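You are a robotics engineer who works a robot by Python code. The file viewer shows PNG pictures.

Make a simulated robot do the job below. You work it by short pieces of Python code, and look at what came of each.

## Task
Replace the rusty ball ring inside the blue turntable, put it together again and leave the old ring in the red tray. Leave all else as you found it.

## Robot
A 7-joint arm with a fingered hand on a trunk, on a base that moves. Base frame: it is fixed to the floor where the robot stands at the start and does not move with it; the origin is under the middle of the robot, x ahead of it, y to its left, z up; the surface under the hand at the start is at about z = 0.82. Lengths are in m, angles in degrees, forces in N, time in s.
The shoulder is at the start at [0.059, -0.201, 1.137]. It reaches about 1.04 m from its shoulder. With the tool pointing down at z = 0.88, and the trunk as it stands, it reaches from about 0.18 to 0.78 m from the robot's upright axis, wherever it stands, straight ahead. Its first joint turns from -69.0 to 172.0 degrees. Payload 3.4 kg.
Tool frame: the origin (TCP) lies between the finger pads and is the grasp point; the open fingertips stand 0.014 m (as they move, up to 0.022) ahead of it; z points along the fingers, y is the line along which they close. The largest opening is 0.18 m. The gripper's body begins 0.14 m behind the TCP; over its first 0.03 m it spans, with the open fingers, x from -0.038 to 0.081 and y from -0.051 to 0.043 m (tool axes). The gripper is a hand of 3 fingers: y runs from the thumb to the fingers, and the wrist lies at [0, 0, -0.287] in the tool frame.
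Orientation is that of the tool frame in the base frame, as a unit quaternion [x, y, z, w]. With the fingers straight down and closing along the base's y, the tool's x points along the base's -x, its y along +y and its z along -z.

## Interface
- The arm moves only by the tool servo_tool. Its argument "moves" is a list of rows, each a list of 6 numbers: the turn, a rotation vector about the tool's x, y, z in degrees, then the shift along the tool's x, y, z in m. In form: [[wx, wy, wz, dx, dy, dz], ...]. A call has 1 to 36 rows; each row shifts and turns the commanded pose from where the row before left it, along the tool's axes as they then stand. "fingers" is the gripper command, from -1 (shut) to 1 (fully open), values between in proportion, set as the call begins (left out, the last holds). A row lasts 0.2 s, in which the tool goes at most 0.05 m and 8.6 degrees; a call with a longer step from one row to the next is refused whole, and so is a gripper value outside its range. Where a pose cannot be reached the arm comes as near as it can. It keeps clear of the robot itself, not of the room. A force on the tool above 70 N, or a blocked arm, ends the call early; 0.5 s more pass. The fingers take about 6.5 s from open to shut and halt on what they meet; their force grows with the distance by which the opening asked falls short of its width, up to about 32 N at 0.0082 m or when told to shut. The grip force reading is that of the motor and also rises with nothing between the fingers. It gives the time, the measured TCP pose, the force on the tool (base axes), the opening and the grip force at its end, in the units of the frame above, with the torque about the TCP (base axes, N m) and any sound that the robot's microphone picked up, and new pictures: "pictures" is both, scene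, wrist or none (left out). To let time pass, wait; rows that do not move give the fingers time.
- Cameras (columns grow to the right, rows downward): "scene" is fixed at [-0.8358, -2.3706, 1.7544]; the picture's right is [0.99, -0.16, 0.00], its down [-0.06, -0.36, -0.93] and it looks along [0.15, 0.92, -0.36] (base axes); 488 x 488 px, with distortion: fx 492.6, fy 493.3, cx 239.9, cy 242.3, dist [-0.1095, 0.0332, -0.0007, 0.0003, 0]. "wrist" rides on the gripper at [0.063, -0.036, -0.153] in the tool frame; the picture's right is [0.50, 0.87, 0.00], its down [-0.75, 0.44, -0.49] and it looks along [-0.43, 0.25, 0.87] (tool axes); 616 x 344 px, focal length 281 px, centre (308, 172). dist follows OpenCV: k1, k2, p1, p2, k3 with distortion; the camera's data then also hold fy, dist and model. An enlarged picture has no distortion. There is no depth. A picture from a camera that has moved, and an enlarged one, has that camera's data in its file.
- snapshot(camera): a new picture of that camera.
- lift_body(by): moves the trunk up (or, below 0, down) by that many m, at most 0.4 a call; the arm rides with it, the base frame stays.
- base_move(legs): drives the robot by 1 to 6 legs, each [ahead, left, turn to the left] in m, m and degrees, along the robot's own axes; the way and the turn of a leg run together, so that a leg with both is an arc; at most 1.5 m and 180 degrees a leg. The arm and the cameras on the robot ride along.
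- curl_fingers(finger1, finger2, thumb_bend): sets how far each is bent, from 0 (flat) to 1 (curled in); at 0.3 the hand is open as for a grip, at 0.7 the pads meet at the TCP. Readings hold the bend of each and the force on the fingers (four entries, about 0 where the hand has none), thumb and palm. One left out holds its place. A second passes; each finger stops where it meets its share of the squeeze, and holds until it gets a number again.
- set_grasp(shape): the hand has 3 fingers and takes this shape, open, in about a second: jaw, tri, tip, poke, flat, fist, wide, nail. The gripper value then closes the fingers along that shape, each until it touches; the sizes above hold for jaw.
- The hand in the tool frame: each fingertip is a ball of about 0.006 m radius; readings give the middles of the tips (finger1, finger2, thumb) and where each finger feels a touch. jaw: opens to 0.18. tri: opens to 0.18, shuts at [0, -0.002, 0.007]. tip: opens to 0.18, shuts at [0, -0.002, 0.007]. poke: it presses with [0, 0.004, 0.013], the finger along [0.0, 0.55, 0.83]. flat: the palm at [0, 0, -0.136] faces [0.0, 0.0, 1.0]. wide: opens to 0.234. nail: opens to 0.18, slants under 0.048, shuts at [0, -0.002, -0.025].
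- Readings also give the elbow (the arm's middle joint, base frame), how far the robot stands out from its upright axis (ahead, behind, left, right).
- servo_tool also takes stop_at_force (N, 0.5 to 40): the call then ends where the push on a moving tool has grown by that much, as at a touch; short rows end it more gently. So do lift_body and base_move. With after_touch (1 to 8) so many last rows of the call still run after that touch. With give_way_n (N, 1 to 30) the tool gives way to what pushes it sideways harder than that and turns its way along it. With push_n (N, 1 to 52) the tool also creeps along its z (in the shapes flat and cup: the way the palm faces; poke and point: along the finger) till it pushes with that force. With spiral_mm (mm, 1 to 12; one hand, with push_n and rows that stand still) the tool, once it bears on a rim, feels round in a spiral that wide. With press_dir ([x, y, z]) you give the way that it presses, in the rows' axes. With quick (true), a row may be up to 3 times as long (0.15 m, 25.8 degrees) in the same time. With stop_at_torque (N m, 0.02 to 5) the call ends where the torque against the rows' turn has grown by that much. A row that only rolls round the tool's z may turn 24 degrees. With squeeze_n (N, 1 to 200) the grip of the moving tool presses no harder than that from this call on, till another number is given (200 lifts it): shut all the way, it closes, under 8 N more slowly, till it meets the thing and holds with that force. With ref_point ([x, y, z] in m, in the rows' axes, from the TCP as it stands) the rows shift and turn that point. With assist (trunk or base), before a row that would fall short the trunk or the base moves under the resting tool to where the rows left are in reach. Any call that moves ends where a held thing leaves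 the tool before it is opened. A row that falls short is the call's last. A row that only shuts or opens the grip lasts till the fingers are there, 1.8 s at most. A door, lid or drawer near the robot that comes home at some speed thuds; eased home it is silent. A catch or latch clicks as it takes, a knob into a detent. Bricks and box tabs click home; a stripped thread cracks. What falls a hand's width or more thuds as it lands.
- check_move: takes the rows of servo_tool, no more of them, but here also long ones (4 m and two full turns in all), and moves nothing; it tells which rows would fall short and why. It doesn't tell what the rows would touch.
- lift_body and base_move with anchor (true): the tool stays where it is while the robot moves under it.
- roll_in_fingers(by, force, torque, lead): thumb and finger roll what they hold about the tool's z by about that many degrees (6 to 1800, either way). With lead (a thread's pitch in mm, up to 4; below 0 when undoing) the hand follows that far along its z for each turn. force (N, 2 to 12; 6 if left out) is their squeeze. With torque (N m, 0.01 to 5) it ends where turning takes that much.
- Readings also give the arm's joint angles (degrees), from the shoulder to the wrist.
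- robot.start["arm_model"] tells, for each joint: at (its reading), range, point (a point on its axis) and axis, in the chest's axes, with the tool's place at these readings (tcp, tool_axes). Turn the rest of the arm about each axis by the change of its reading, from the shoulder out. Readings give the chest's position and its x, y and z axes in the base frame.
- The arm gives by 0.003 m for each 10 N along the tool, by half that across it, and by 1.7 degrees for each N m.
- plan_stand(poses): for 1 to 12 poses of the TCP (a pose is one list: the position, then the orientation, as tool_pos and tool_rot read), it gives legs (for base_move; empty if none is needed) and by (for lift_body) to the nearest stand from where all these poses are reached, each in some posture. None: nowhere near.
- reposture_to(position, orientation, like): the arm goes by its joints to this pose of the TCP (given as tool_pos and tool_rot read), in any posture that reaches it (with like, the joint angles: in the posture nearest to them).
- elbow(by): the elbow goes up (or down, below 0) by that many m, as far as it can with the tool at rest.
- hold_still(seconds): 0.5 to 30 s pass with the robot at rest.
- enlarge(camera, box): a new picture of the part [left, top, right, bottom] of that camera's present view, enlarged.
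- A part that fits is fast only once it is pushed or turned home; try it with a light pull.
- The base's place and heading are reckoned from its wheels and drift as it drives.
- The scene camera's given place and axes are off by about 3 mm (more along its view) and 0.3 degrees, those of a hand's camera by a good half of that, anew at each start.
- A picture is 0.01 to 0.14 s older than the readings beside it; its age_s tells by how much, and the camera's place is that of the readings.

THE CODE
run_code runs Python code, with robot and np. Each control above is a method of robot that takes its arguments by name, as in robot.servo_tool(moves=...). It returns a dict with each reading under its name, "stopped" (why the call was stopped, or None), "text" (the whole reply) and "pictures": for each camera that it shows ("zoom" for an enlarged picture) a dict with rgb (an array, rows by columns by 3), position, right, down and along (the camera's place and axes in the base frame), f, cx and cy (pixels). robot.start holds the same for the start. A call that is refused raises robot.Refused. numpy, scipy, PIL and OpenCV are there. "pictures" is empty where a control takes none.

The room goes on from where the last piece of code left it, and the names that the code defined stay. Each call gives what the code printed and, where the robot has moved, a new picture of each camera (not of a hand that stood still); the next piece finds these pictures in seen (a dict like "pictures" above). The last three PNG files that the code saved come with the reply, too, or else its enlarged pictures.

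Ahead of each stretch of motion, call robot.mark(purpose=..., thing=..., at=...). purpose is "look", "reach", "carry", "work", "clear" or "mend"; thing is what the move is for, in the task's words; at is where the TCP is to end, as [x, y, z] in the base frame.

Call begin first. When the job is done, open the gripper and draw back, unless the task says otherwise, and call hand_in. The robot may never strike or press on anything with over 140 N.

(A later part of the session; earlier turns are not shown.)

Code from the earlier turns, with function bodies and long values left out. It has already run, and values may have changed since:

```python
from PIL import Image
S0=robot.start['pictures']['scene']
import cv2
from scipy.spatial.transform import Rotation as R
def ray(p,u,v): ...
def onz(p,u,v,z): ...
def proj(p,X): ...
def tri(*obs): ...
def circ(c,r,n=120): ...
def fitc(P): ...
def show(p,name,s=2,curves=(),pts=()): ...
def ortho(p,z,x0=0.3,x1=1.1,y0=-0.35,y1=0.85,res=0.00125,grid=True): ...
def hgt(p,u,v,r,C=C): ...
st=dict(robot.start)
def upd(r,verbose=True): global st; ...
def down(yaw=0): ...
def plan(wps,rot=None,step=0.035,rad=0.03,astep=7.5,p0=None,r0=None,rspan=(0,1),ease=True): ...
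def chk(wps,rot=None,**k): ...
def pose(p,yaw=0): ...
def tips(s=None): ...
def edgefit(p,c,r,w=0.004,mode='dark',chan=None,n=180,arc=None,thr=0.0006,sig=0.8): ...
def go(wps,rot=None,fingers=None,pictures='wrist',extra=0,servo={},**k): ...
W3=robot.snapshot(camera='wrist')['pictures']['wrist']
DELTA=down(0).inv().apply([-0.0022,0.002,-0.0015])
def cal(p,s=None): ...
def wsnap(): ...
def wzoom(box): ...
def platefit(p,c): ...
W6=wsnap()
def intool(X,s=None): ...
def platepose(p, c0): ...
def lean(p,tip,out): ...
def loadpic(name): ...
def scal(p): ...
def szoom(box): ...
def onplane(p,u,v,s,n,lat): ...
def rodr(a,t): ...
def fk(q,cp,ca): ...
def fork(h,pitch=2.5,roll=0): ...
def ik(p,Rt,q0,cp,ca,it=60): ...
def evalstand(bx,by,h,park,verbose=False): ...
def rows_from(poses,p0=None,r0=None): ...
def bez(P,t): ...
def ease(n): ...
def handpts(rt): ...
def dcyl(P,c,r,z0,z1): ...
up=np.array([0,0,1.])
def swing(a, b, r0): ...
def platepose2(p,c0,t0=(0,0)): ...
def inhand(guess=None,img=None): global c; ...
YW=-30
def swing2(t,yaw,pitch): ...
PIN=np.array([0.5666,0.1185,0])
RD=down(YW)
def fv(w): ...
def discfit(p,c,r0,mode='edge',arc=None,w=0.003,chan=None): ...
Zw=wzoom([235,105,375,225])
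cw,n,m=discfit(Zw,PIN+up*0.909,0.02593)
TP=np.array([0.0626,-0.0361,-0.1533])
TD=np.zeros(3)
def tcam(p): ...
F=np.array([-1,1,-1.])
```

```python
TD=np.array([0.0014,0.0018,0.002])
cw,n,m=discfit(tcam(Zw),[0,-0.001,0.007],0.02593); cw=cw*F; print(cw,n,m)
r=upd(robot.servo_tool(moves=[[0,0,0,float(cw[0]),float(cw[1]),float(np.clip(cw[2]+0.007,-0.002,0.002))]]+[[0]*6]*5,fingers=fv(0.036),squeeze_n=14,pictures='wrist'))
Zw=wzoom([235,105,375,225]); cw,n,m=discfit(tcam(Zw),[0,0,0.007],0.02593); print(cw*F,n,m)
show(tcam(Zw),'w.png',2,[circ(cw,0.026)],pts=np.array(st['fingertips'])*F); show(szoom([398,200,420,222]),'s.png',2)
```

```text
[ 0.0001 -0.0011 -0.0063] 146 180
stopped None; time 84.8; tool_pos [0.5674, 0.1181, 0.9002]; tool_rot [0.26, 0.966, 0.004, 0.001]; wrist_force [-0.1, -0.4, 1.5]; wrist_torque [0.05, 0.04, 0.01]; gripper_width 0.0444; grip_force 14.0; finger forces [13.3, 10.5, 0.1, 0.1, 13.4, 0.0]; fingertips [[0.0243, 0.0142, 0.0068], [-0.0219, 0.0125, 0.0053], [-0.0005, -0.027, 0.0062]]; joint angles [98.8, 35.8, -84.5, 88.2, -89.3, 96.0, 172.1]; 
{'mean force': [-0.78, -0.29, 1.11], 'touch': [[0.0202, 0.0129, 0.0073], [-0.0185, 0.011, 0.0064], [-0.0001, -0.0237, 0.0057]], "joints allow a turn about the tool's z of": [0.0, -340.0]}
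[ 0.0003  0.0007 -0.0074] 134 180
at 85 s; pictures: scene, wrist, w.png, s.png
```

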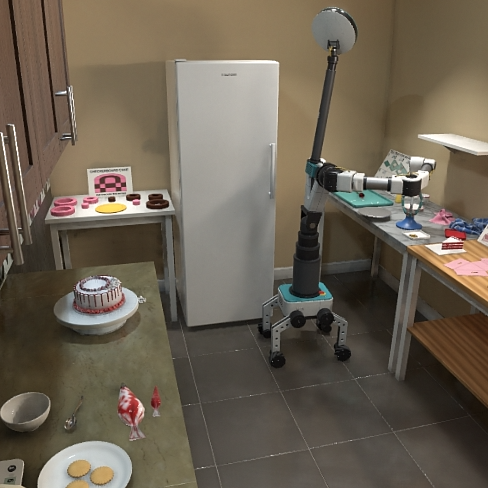

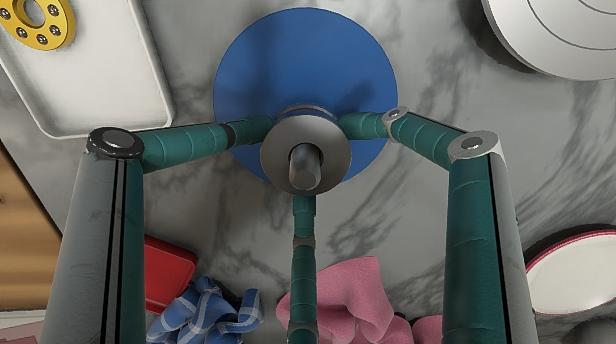

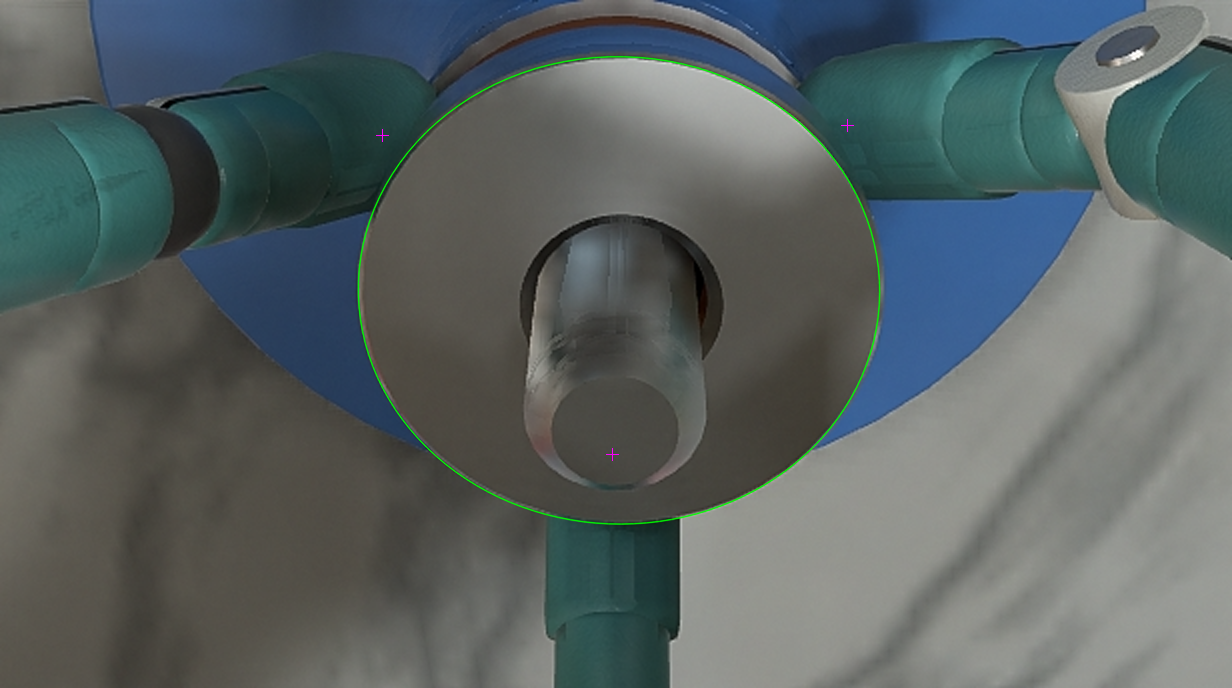

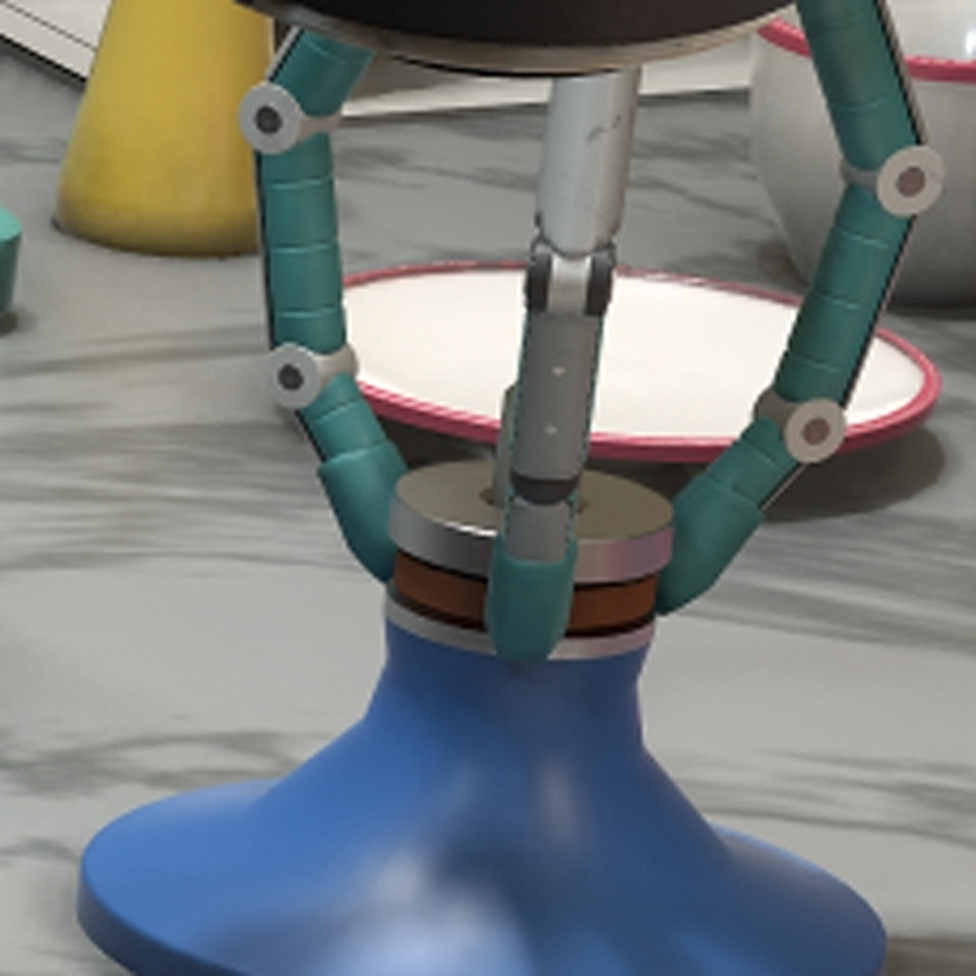

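```python
st_ring=st
RT=np.array([0.749,-0.076,0])
robot.mark(purpose='carry',thing='rusty ball ring',at=[0.749,-0.076,0.837])
p=np.array(st['tool_pos'])
r=go([p+up*0.058],step=0.005,ease=False,servo=dict(stop_at_force=8))
Zw=wzoom([235,105,375,225]); cw,n,m=discfit(tcam(Zw),[0,0,0.007],0.02593); print(cw*F,n,m)
show(szoom([396,194,422,220]),'s.png',2)
WB=wsnap(); Image.fromarray(ortho(WB,0.835,x0=0.62,x1=0.9,y0=-0.2,y1=0.08,res=0.0004,grid=0.05)).save('o1.png')
```

```text
stopped None; time 87.8; tool_pos [0.5673, 0.1161, 0.9563]; tool_rot [0.26, 0.966, 0.003, 0.002]; wrist_force [-0.4, -0.3, -1.4]; wrist_torque [0.0, -0.03, 0.0]; gripper_width 0.0439; grip_force 14.4; finger forces [12.7, 11.9, 0.0, 0.0, 13.1, 0.0]; fingertips [[0.0243, 0.0142, 0.0068], [-0.0219, 0.0125, 0.0053], [-0.0005, -0.027, 0.0062]]; joint angles [103.1, 35.0, -82.3, 86.6, -86.3, 100.9, 171.9]; 
{'touch': [[0.0211, 0.0123, 0.0072], [-0.0195, 0.0115, 0.0063], [0.0002, -0.0228, 0.006]], "joints allow a turn about the tool's z of": [0.0, -340.0]}
[ 0.0006  0.0018 -0.0066] 140 180
at 88 s; pictures: scene, wrist, s.png, o1.png
```

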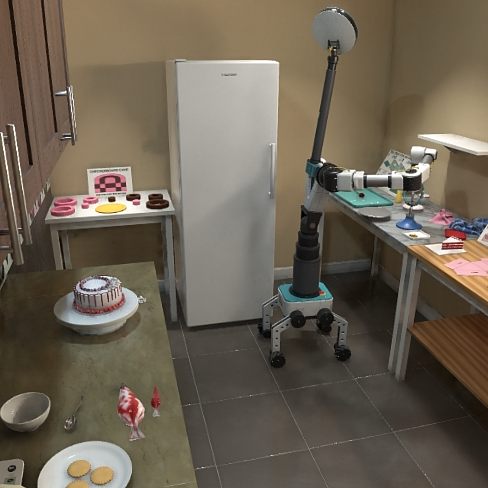

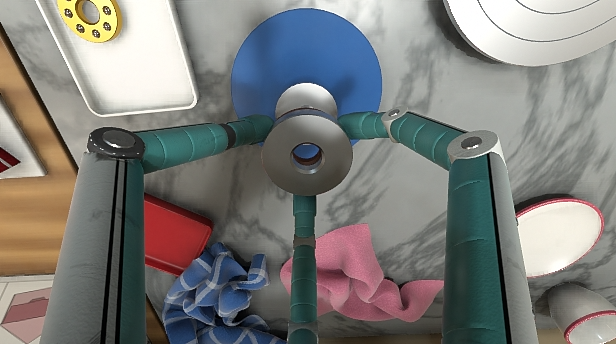

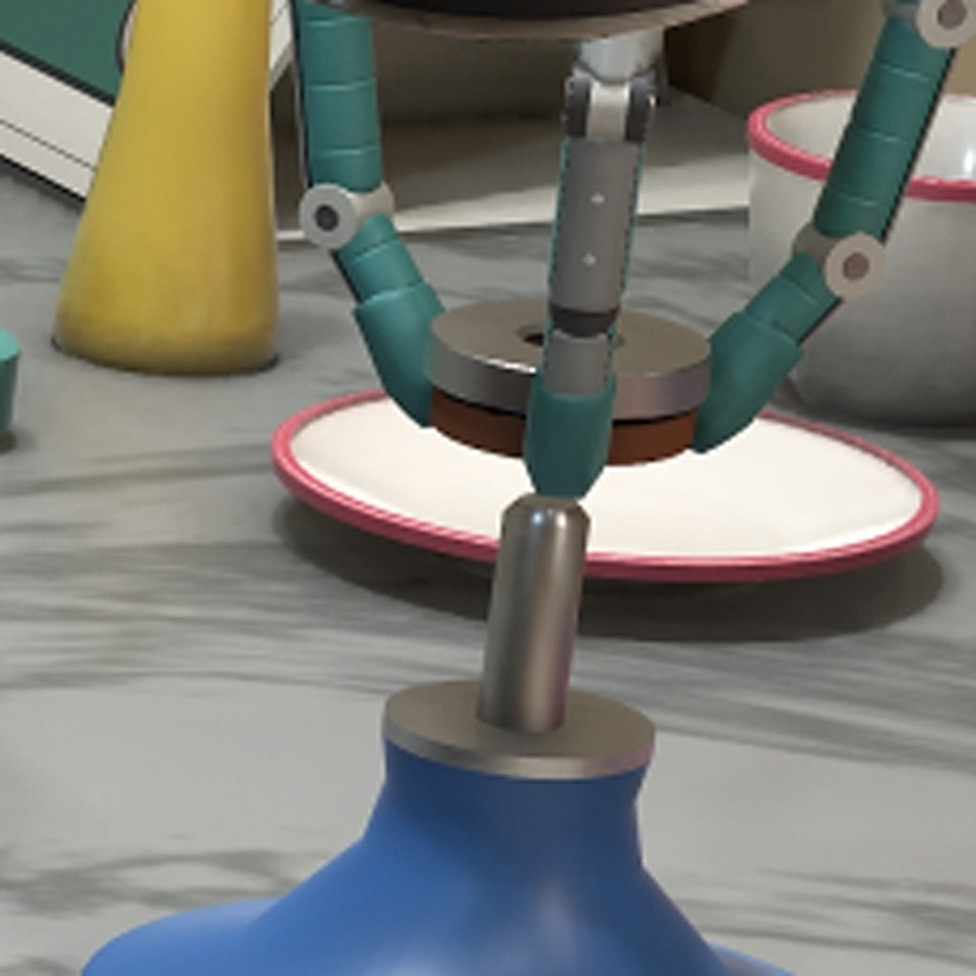

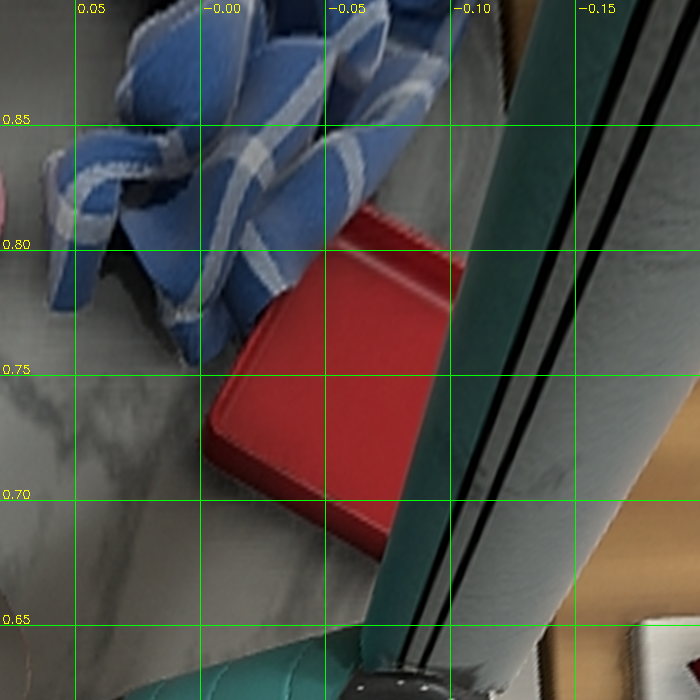

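```python
Zsh=szoom([400,110,488,198]); show(Zsh,'a.png',1)
def undist(u,v):
    K=np.array([[492.6,0,239.9],[0,493.3,242.3],[0,0,1]]); q=cv2.undistortPoints(np.array([[[u,v]]],float),K,S0['dist'],P=K); return q[0,0]
d=ray(S0,*undist(450,134)); B=S0['position']+d*(1.0-S0['position'][0])/d[0]; print('shelf back corner',B,'front',onz(S0,*undist(418,135),B[2]),onz(S0,*undist(478,151),B[2]))
if B[2]>1.3:
    r=go([np.array([0.62,0.06,0.956]),RT+up*0.90,RT+up*0.862],RD,step=0.028,rad=0.04)
    WB=wsnap(); Image.fromarray(ortho(WB,0.835,x0=0.62,x1=0.9,y0=-0.2,y1=0.08,res=0.0004,grid=0.05)).save('o1.png')
    show(szoom([425,205,475,255]),'s.png',2)
```

```text
shelf back corner [1.     0.4964 1.2912] front [0.7586 0.4697 1.2912] [ 0.821  -0.0665  1.2912]
at 88 s; pictures: a.png
```

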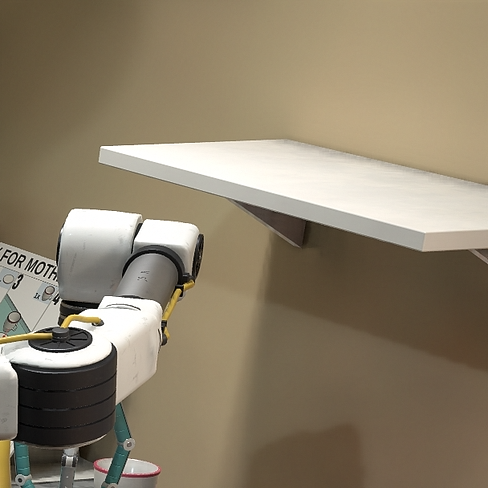

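```python
d=ray(Zsh,285,139); B=Zsh['position']+d*(0.985-Zsh['position'][0])/d[0]; print('shelf',B,onz(Zsh,100,146,B[2]),onz(Zsh,424,234,B[2]))
RT=np.array([0.747,-0.079,0])
r=go([[0.592,0.065,0.955],[0.63,0.005,0.875],RT+up*0.862],RD,step=0.025,rad=0.035)
WB=wsnap(); Image.fromarray(ortho(WB,0.835,x0=0.62,x1=0.9,y0=-0.2,y1=0.08,res=0.0004,grid=0.05)).save('o1.png')
show(szoom([380,130,488,260]),'s.png',2)
```

```text
shelf [0.985  0.4593 1.298 ] [0.7391 0.4443 1.298 ] [ 0.7691 -0.1295  1.298 ]
stopped None; time 91.3; tool_pos [0.7479, -0.0779, 0.8627]; tool_rot [0.257, 0.966, -0.001, 0.0]; wrist_force [0.4, 0.3, -2.4]; wrist_torque [-0.02, 0.01, 0.06]; gripper_width 0.0443; grip_force 14.0; finger forces [12.8, 11.8, 0.1, 0.1, 12.9, 0.0]; fingertips [[0.0243, 0.0142, 0.0068], [-0.0219, 0.0125, 0.0053], [-0.0005, -0.027, 0.0062]]; joint angles [97.2, 29.1, -84.9, 35.0, -94.5, 92.6, 125.0]; 
{'touch': [[0.0217, 0.0113, 0.0076], [-0.0188, 0.0106, 0.0064], [0.0, -0.0232, 0.0057]], "joints allow a turn about the tool's z of": [50.0, -290.0]}
at 91 s; pictures: scene, wrist, o1.png, s.png
```

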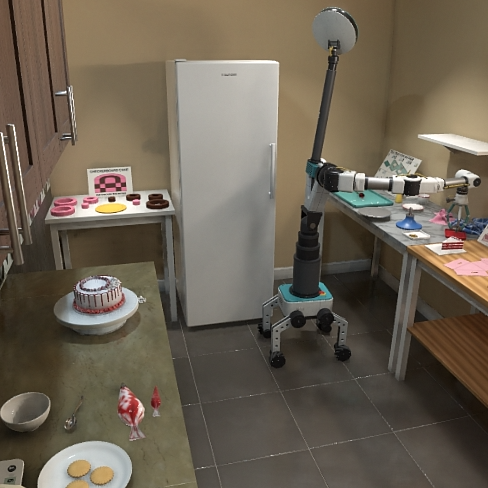

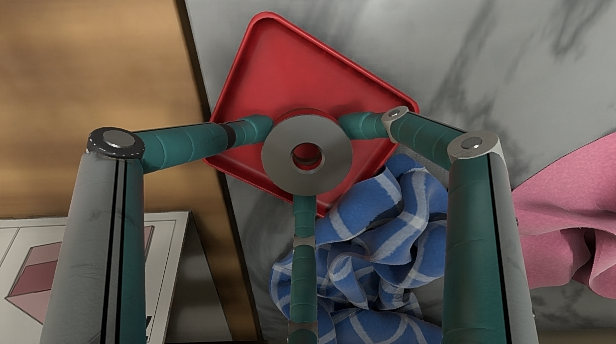

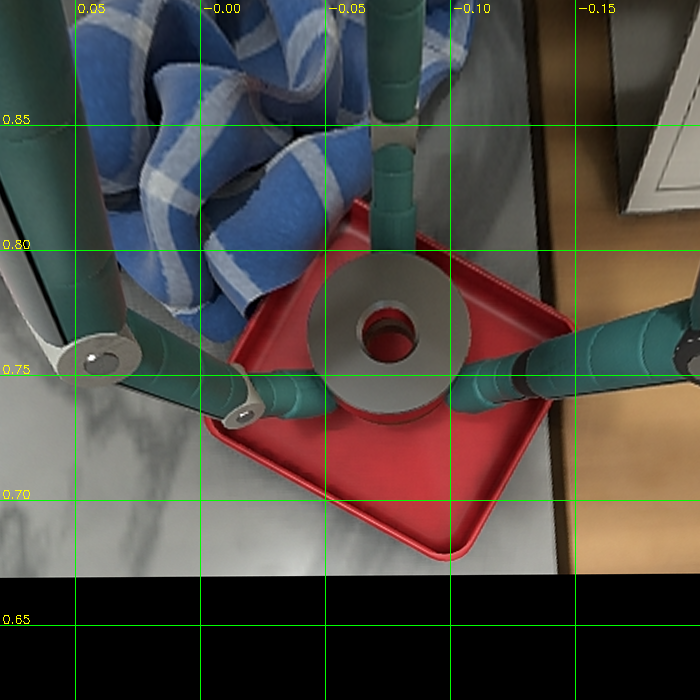

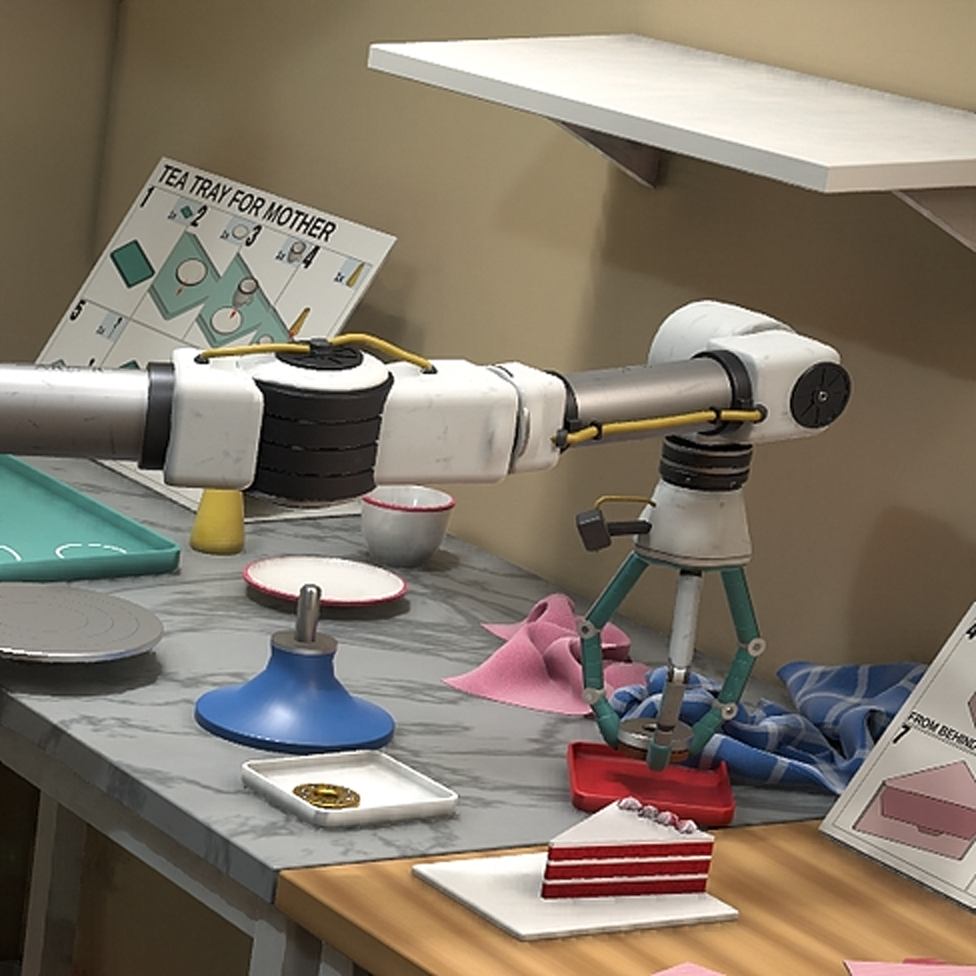

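```python
RT=np.array([0.745,-0.079,0])
r=go([RT+up*0.843],RD,step=0.01,ease=False)
r=go([RT+up*0.831],RD,step=0.002,ease=False,servo=dict(stop_at_force=4))
Zw=wzoom([235,105,375,225]); cw,n,m=discfit(tcam(Zw),[0,0.001,0.007],0.02593); print(cw*F,n,m)
show(szoom([438,215,470,247]),'s.png',2)
```

```text
stopped None; time 92.2; tool_pos [0.7442, -0.0797, 0.8439]; tool_rot [0.257, 0.966, -0.001, 0.001]; wrist_force [0.3, 0.0, -1.3]; wrist_torque [0.01, 0.02, -0.01]; gripper_width 0.0443; grip_force 13.9; finger forces [12.9, 11.9, 0.1, 0.0, 12.9, 0.0]; fingertips [[0.0243, 0.0142, 0.0068], [-0.0219, 0.0125, 0.0053], [-0.0005, -0.027, 0.0062]]; joint angles [95.6, 30.1, -85.0, 36.7, -94.6, 91.0, 125.7]; 
{'touch': [[0.021, 0.012, 0.0068], [-0.0198, 0.0108, 0.0055], [0.0, -0.0224, 0.0058]], "joints allow a turn about the tool's z of": [40.0, -290.0]}
stopped stopped in row 6: the force on the tool changed by as much as was asked; the commanded pose now lies on the row's line, as far along as the tool got; time 93.9; tool_pos [0.7454, -0.0778, 0.8385]; tool_rot [0.258, 0.966, 0.002, 0.0]; wrist_force [0.4, -0.3, 1.6]; wrist_torque [0.04, -0.06, 0.01]; gripper_width 0.0439; grip_force 14.1; finger forces [15.5, 13.9, 0.1, 0.0, 12.7, 0.0]; fingertips [[0.0244, 0.0135, 0.0063], [-0.0217, 0.0123, 0.0059], [0.0004, -0.027, 0.0072]]; joint angles [95.2, 29.6, -84.9, 35.7, -94.5, 90.6, 125.6]; 
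{'touch': [[0.0204, 0.0128, 0.0069], [-0.0187, 0.0114, 0.0075], [0.0002, -0.0242, 0.0077]], "joints allow a turn about the tool's z of": [40.0, -290.0], 'stopped in row 6': "the force on the tool changed by as much as was asked; the commanded pose now lies on the row's line, as far along as the tool got"}
[-0.      0.0011 -0.0062] 107 180
at 94 s; pictures: scene, wrist, s.png
```

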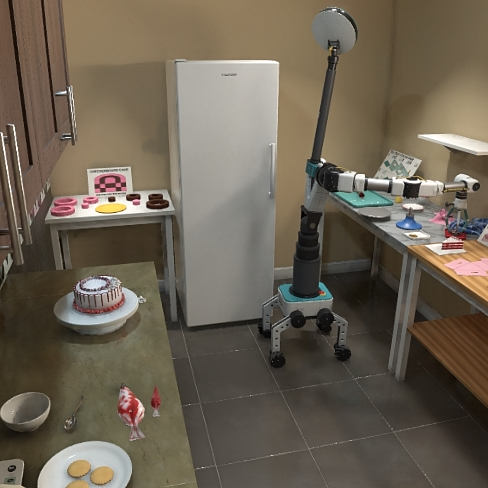

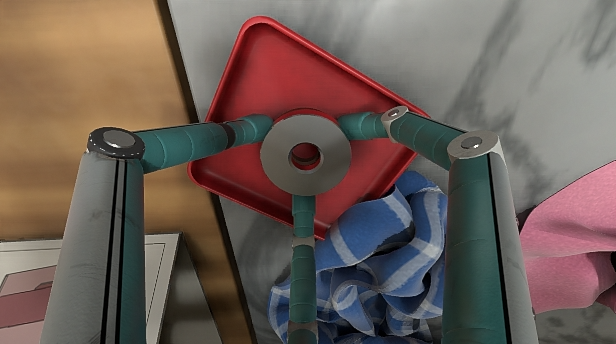

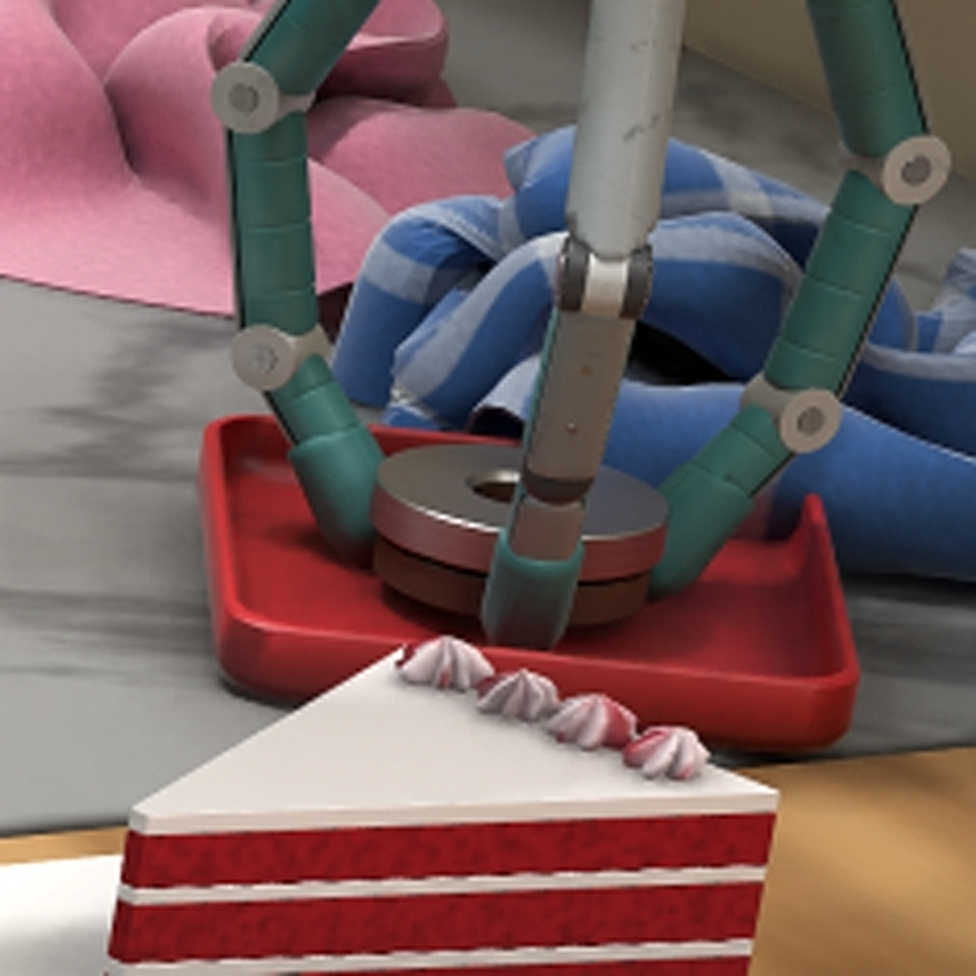

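```python
robot.mark(purpose='clear',thing='rusty ball ring',at=[0.745,-0.078,0.87])
r=upd(robot.servo_tool(moves=[[0]*6]*2,fingers=fv(0.062),pictures='wrist'))
Zw=wzoom([235,105,375,225]); cw,n,m=discfit(tcam(Zw),[0,0.001,0.004],0.02593); print(cw*F,n,m); st_red=st; cw_red=cw*F
WASH=np.array(st['tool_pos'])+R.from_quat(st['tool_rot']).apply(cw_red); print(WASH)
show(tcam(Zw),'w0.png',1,[circ(cw,0.026)])
NR=np.array([0.4955,-0.0675,0])
if r['gripper_width']>0.059:
    p=np.array(st['tool_pos'])
    robot.mark(purpose='reach',thing='new ball ring',at=[0.4955,-0.0675,0.838])
    r=go([p+up*0.042,NR+[0.02,0,0.878],NR+up*0.858],RD,step=0.03,rad=0.018)
    Zn=wzoom([220,65,390,205]); show(Zn,'w.png',2,[circ(NR+up*0.8325,0.024)],pts=tips())
    show(szoom([400,200,470,270]),'s.png',2)
```

```text
stopped None; time 95.7; tool_pos [0.7453, -0.0775, 0.839]; tool_rot [0.259, 0.966, 0.001, 0.0]; wrist_force [-0.2, -0.4, -0.3]; wrist_torque [-0.03, 0.0, 0.0]; gripper_width 0.0634; grip_force 0.0; finger forces [0.0, 0.1, 0.0, 0.0, 0.0, 0.1]; fingertips [[0.0331, 0.0187, 0.0069], [-0.0327, 0.019, 0.0077], [0.0001, -0.0371, 0.0068]]; joint angles [95.2, 29.6, -84.9, 35.8, -94.6, 90.7, 125.7]; 
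{'mean force': [-0.07, -0.19, -0.79], "joints allow a turn about the tool's z of": [40.0, -290.0]}
[-0.      0.0007 -0.0026] 128 180
[ 0.7457 -0.0769  0.8416]
stopped None; time 98.6; tool_pos [0.495, -0.0683, 0.8578]; tool_rot [0.259, 0.966, 0.0, 0.0]; wrist_force [-0.1, -0.9, 0.1]; wrist_torque [0.03, 0.05, 0.01]; gripper_width 0.0631; grip_force 0.1; finger forces [0.0, 0.0, 0.1, 0.0, 0.0, 0.0]; fingertips [[0.0331, 0.0187, 0.0069], [-0.0327, 0.019, 0.0077], [0.0001, -0.0371, 0.0068]]; joint angles [93.2, 64.0, -83.6, 103.3, -91.4, 93.2, 158.7]; 
{"joints allow a turn about the tool's z of": [10.0, -330.0]}
at 99 s; pictures: scene, wrist, w0.png, w.png, s.png
```

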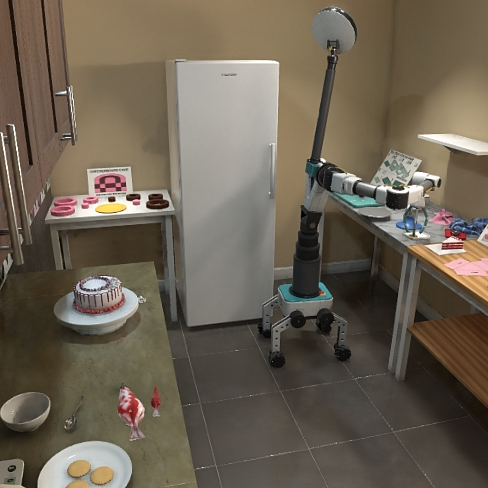

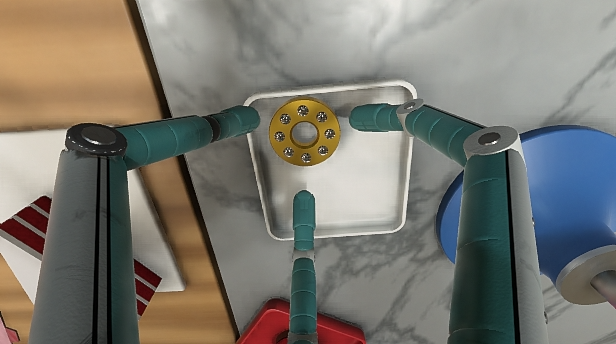

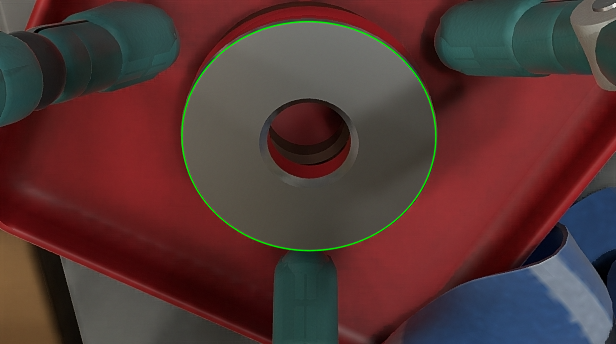

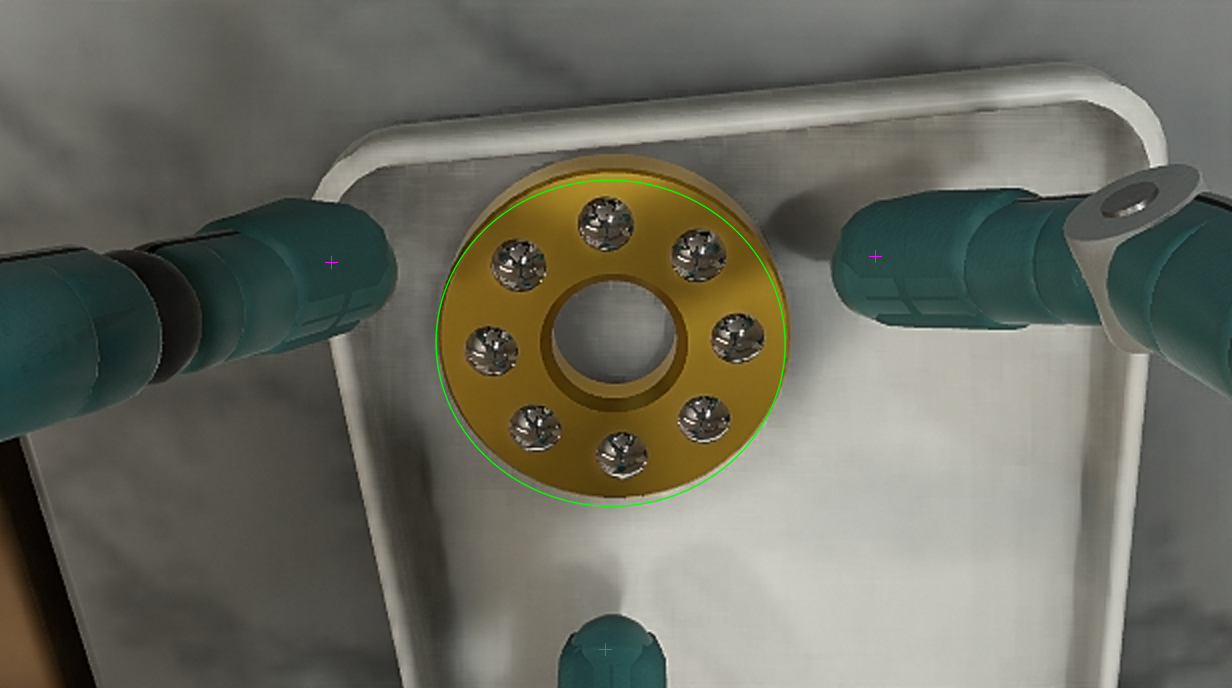

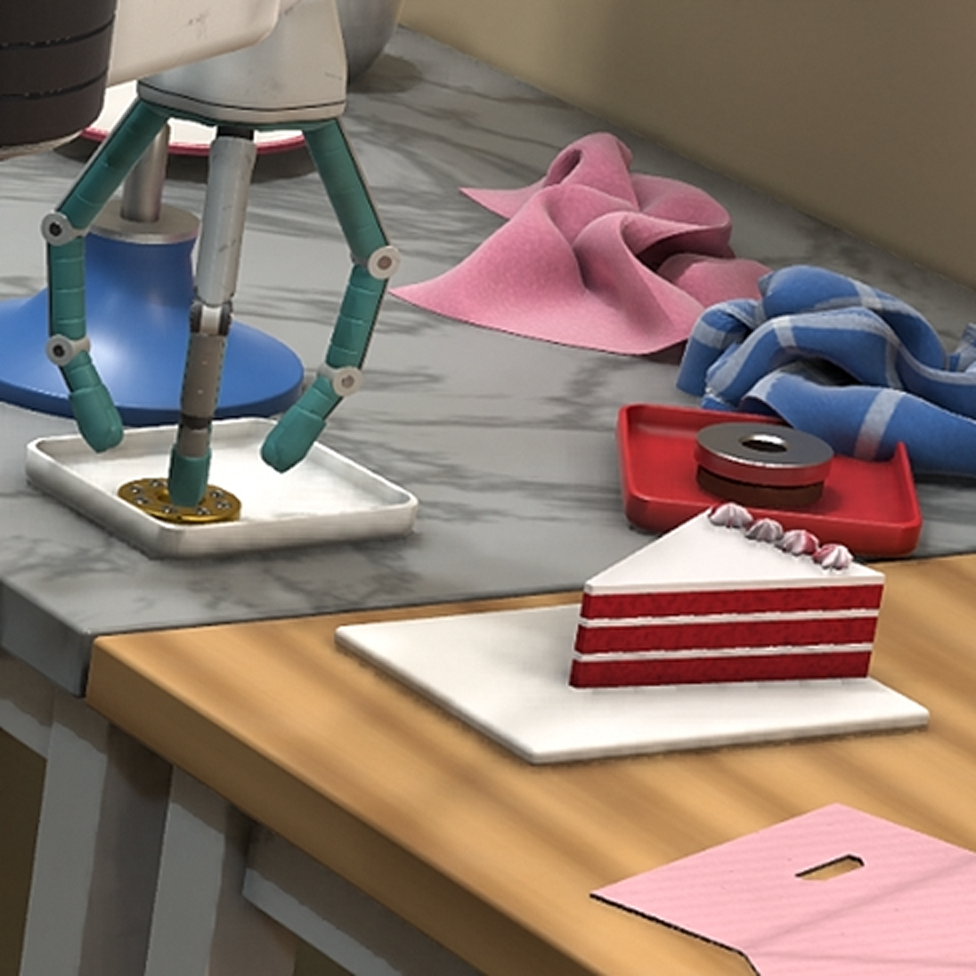

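```python
Tn=tcam(Zn); yel=lambda g:g[...,0]-g[...,2]
for z_ in (-0.024,-0.0255,-0.027): print(z_,edgefit(Tn,[0,0.001,z_],0.024,w=0.003,mode='fall',chan=yel,arc=(-50,110),thr=0.0002),edgefit(Tn,[0,0.001,z_],0.0102,w=0.002,mode='rise',arc=(-60,120),thr=0.0002))
im=ortho(Tn,-0.0228,x0=-0.06,x1=0.06,y0=-0.06,y1=0.06,res=0.00015,grid=0.01)
for a_ in (30,150,270):
    for r_ in (0.034,):
        x,y=r_*np.cos(np.radians(a_)),r_*np.sin(np.radians(a_)); cv2.circle(im,(int((0.06-y)/0.00015),int((0.06-x)/0.00015)),int(0.008/0.00015),(255,0,255),1)
Image.fromarray(im).save('o1.png')
```

```text
-0.024 (array([-0.0016, -0.001 ]), 0.02376, 180, 180) (array([-0.0014, -0.0009]), 0.01002, 111, 180)
-0.0255 (array([-0.0011, -0.0007]), 0.02396, 180, 180) (array([-0.0009, -0.0007]), 0.01014, 170, 180)
-0.027 (array([-0.0005, -0.0004]), 0.02417, 180, 180) (array([-0.0004, -0.0004]), 0.01023, 180, 180)
at 99 s; pictures: o1.png
```

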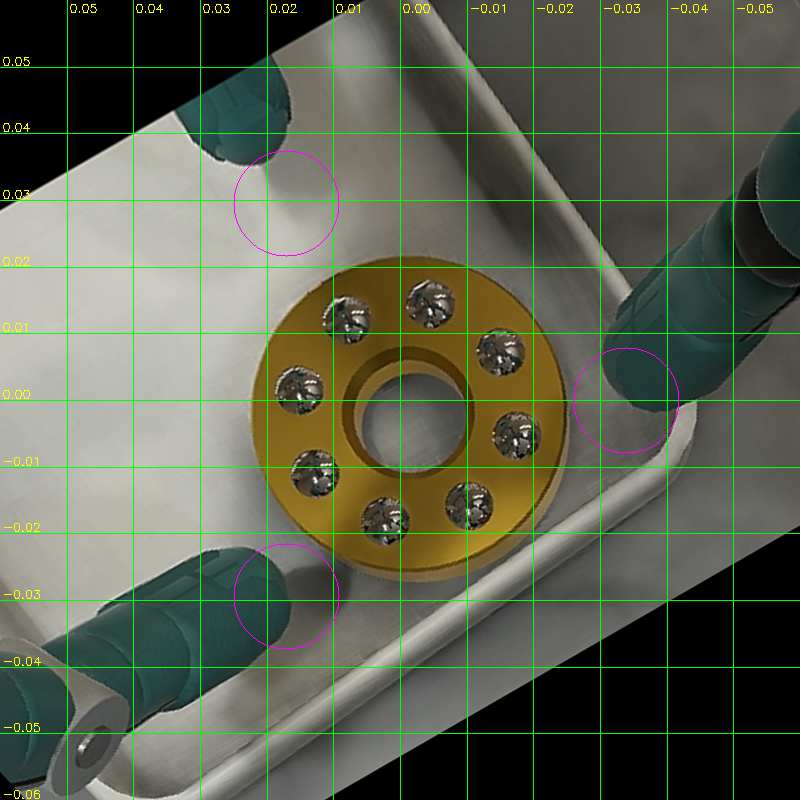

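```python
r=upd(robot.servo_tool(moves=[[0,0,0,0.001,0.0015,0.002],[0,0,0,0.0008,0.0013,0.003]],fingers=fv(0.056),pictures='wrist'))
Tn=tcam(wzoom([220,70,390,210])); cr,n,m=discfit(Tn,[0.001,-0.0035,-0.0207],0.024,mode='fall',chan=yel,arc=(-50,110)); print(cr*F,n,m,'thumb gap',cr[1]-0.024-st['fingertips'][2][1])
dy=float(np.clip((cr[1]-0.024-st['fingertips'][2][1])-0.0063,-0.002,0.002)); dx=float(np.clip(-cr[0]+0.001,-0.0015,0.0015))
r=upd(robot.servo_tool(moves=[[0,0,0,dx,dy,0.003]]+[[0,0,0,0,0,0.003]]*2+[[0,0,0,0,0,0.002]]*6,stop_at_force=4,pictures='wrist'))
Tn=tcam(wzoom([220,75,390,215])); cr,n,m=discfit(Tn,[0.001,-0.003,-0.006],0.024,mode='fall',chan=yel,arc=(-50,110)); print(cr*F,n,m)
show(Tn,'w.png',2,[circ(cr,0.024)],pts=np.array(st['fingertips'])*F); show(szoom([403,220,435,246]),'s.png',2)
```

```text
stopped None; time 99.5; tool_pos [0.4946, -0.0649, 0.8523]; tool_rot [0.259, 0.966, 0.001, 0.0]; wrist_force [-0.2, 0.2, -1.2]; wrist_torque [0.01, 0.01, 0.02]; gripper_width 0.0546; grip_force 0.1; finger forces [0.0, 0.1, 0.0, 0.0, 0.0, 0.0]; fingertips [[0.029, 0.0162, 0.0079], [-0.0286, 0.0176, 0.007], [-0.0002, -0.0336, 0.0067]]; joint angles [92.7, 63.7, -83.8, 103.4, -91.7, 92.7, 159.1]; 
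{"joints allow a turn about the tool's z of": [10.0, -330.0]}
[-0.001  -0.003   0.0203] 180 180 thumb gap 0.0065952502990837755
stopped stopped in row 9: the force on the tool changed by as much as was asked; the commanded pose now lies on the row's line, as far along as the tool got; time 101.8; tool_pos [0.4956, -0.0651, 0.8384]; tool_rot [0.259, 0.966, 0.001, 0.0]; wrist_force [0.4, -0.2, 2.1]; wrist_torque [0.06, 0.0, 0.03]; gripper_width 0.0565; grip_force 0.1; finger forces [1.3, 0.7, 0.1, 0.0, 0.0, 0.1]; fingertips [[0.0296, 0.0165, 0.0074], [-0.03, 0.018, 0.0068], [-0.0002, -0.0336, 0.0067]]; joint angles [91.3, 63.7, -84.0, 103.3, -92.6, 91.2, 158.9]; 
{'touch': [[0.0307, 0.0169, 0.0146], [-0.0319, 0.0165, 0.0148], None], "joints allow a turn about the tool's z of": [10.0, -330.0], 'stopped in row 9': "the force on the tool changed by as much as was asked; the commanded pose now lies on the row's line, as far along as the tool got"}
[-0.0005 -0.0038  0.0062] 180 180
at 102 s; pictures: scene, wrist, w.png, s.png
```

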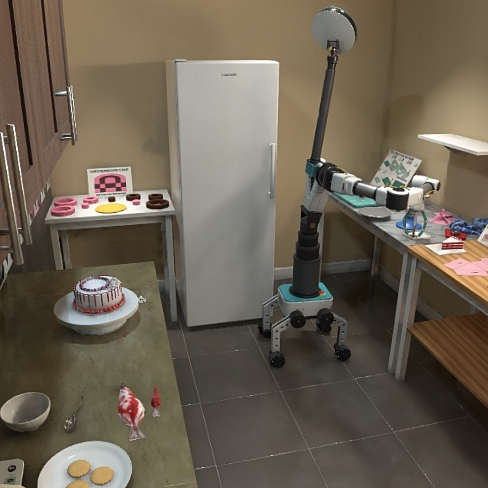

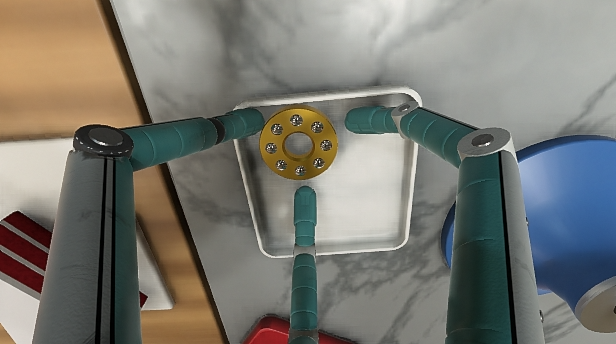

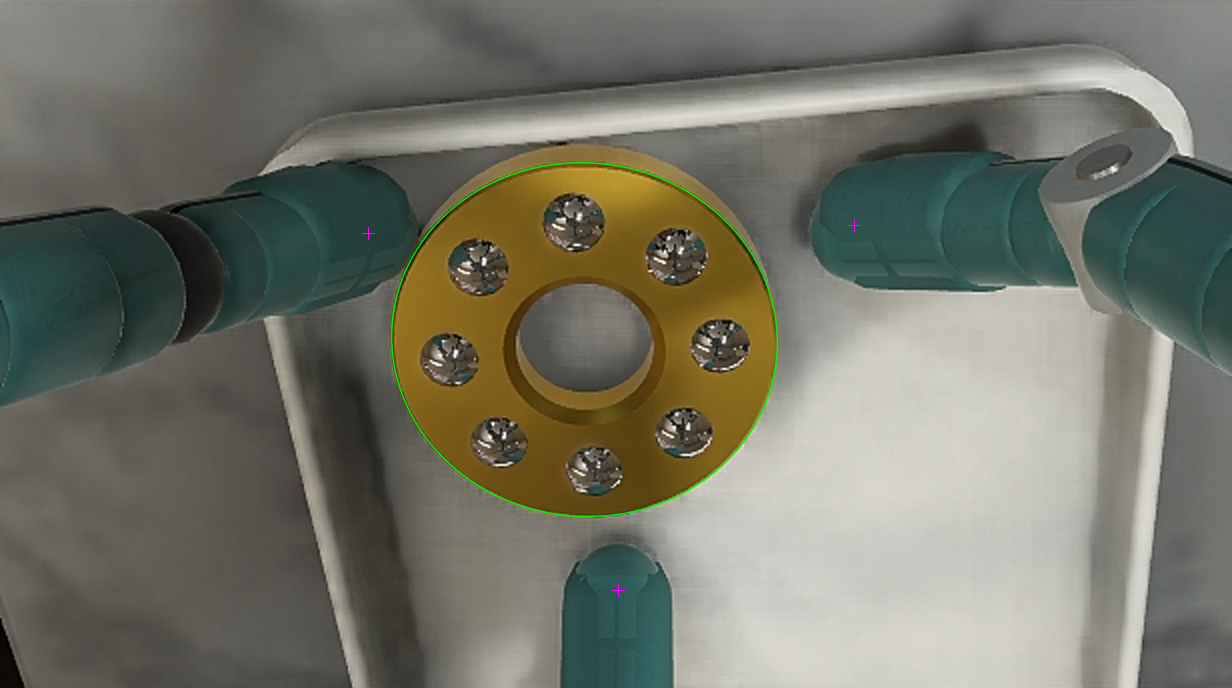

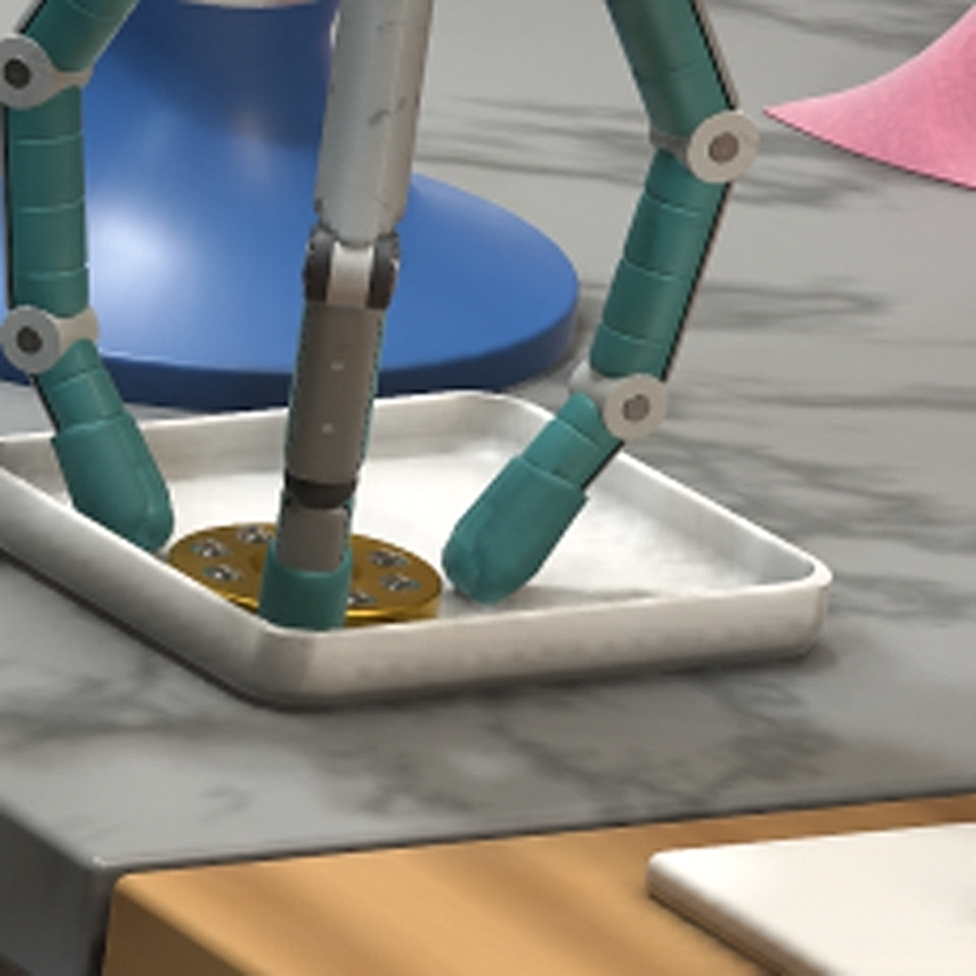

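```python
r=upd(robot.servo_tool(moves=[[0]*6]*8,fingers=fv(0.034),squeeze_n=8,push_n=4,pictures='wrist'))
Tn=tcam(wzoom([220,75,390,215])); cr,n,m=discfit(Tn,[0.001,-0.001,-0.006],0.024,mode='fall',chan=yel,arc=(-50,110)); print(cr*F,n,m)
show(Tn,'w.png',2,[circ(cr,0.024)],pts=np.array(st['fingertips'])*F); show(szoom([403,220,435,246]),'s.png',2)
```

```text
stopped None; time 104.7; tool_pos [0.4954, -0.0654, 0.838]; tool_rot [0.259, 0.966, 0.001, 0.0]; wrist_force [-0.1, 0.0, 3.8]; wrist_torque [0.06, -0.03, 0.0]; gripper_width 0.0442; grip_force 8.5; finger forces [9.5, 8.1, 0.1, 0.1, 7.0, 0.0]; fingertips [[0.0246, 0.0135, 0.0066], [-0.0234, 0.0141, 0.0072], [0.0006, -0.0268, 0.0062]]; joint angles [91.2, 63.7, -84.0, 103.3, -92.6, 91.2, 158.9]; 
{'mean force': [-0.49, -0.39, 3.84], 'touch': [[0.0214, 0.0118, 0.0089], [-0.0209, 0.0119, 0.0078], [0.0001, -0.0224, 0.0052]], "joints allow a turn about the tool's z of": [10.0, -330.0]}
[-0.0006  0.0005  0.0059] 159 180
at 105 s; pictures: scene, wrist, w.png, s.png
```

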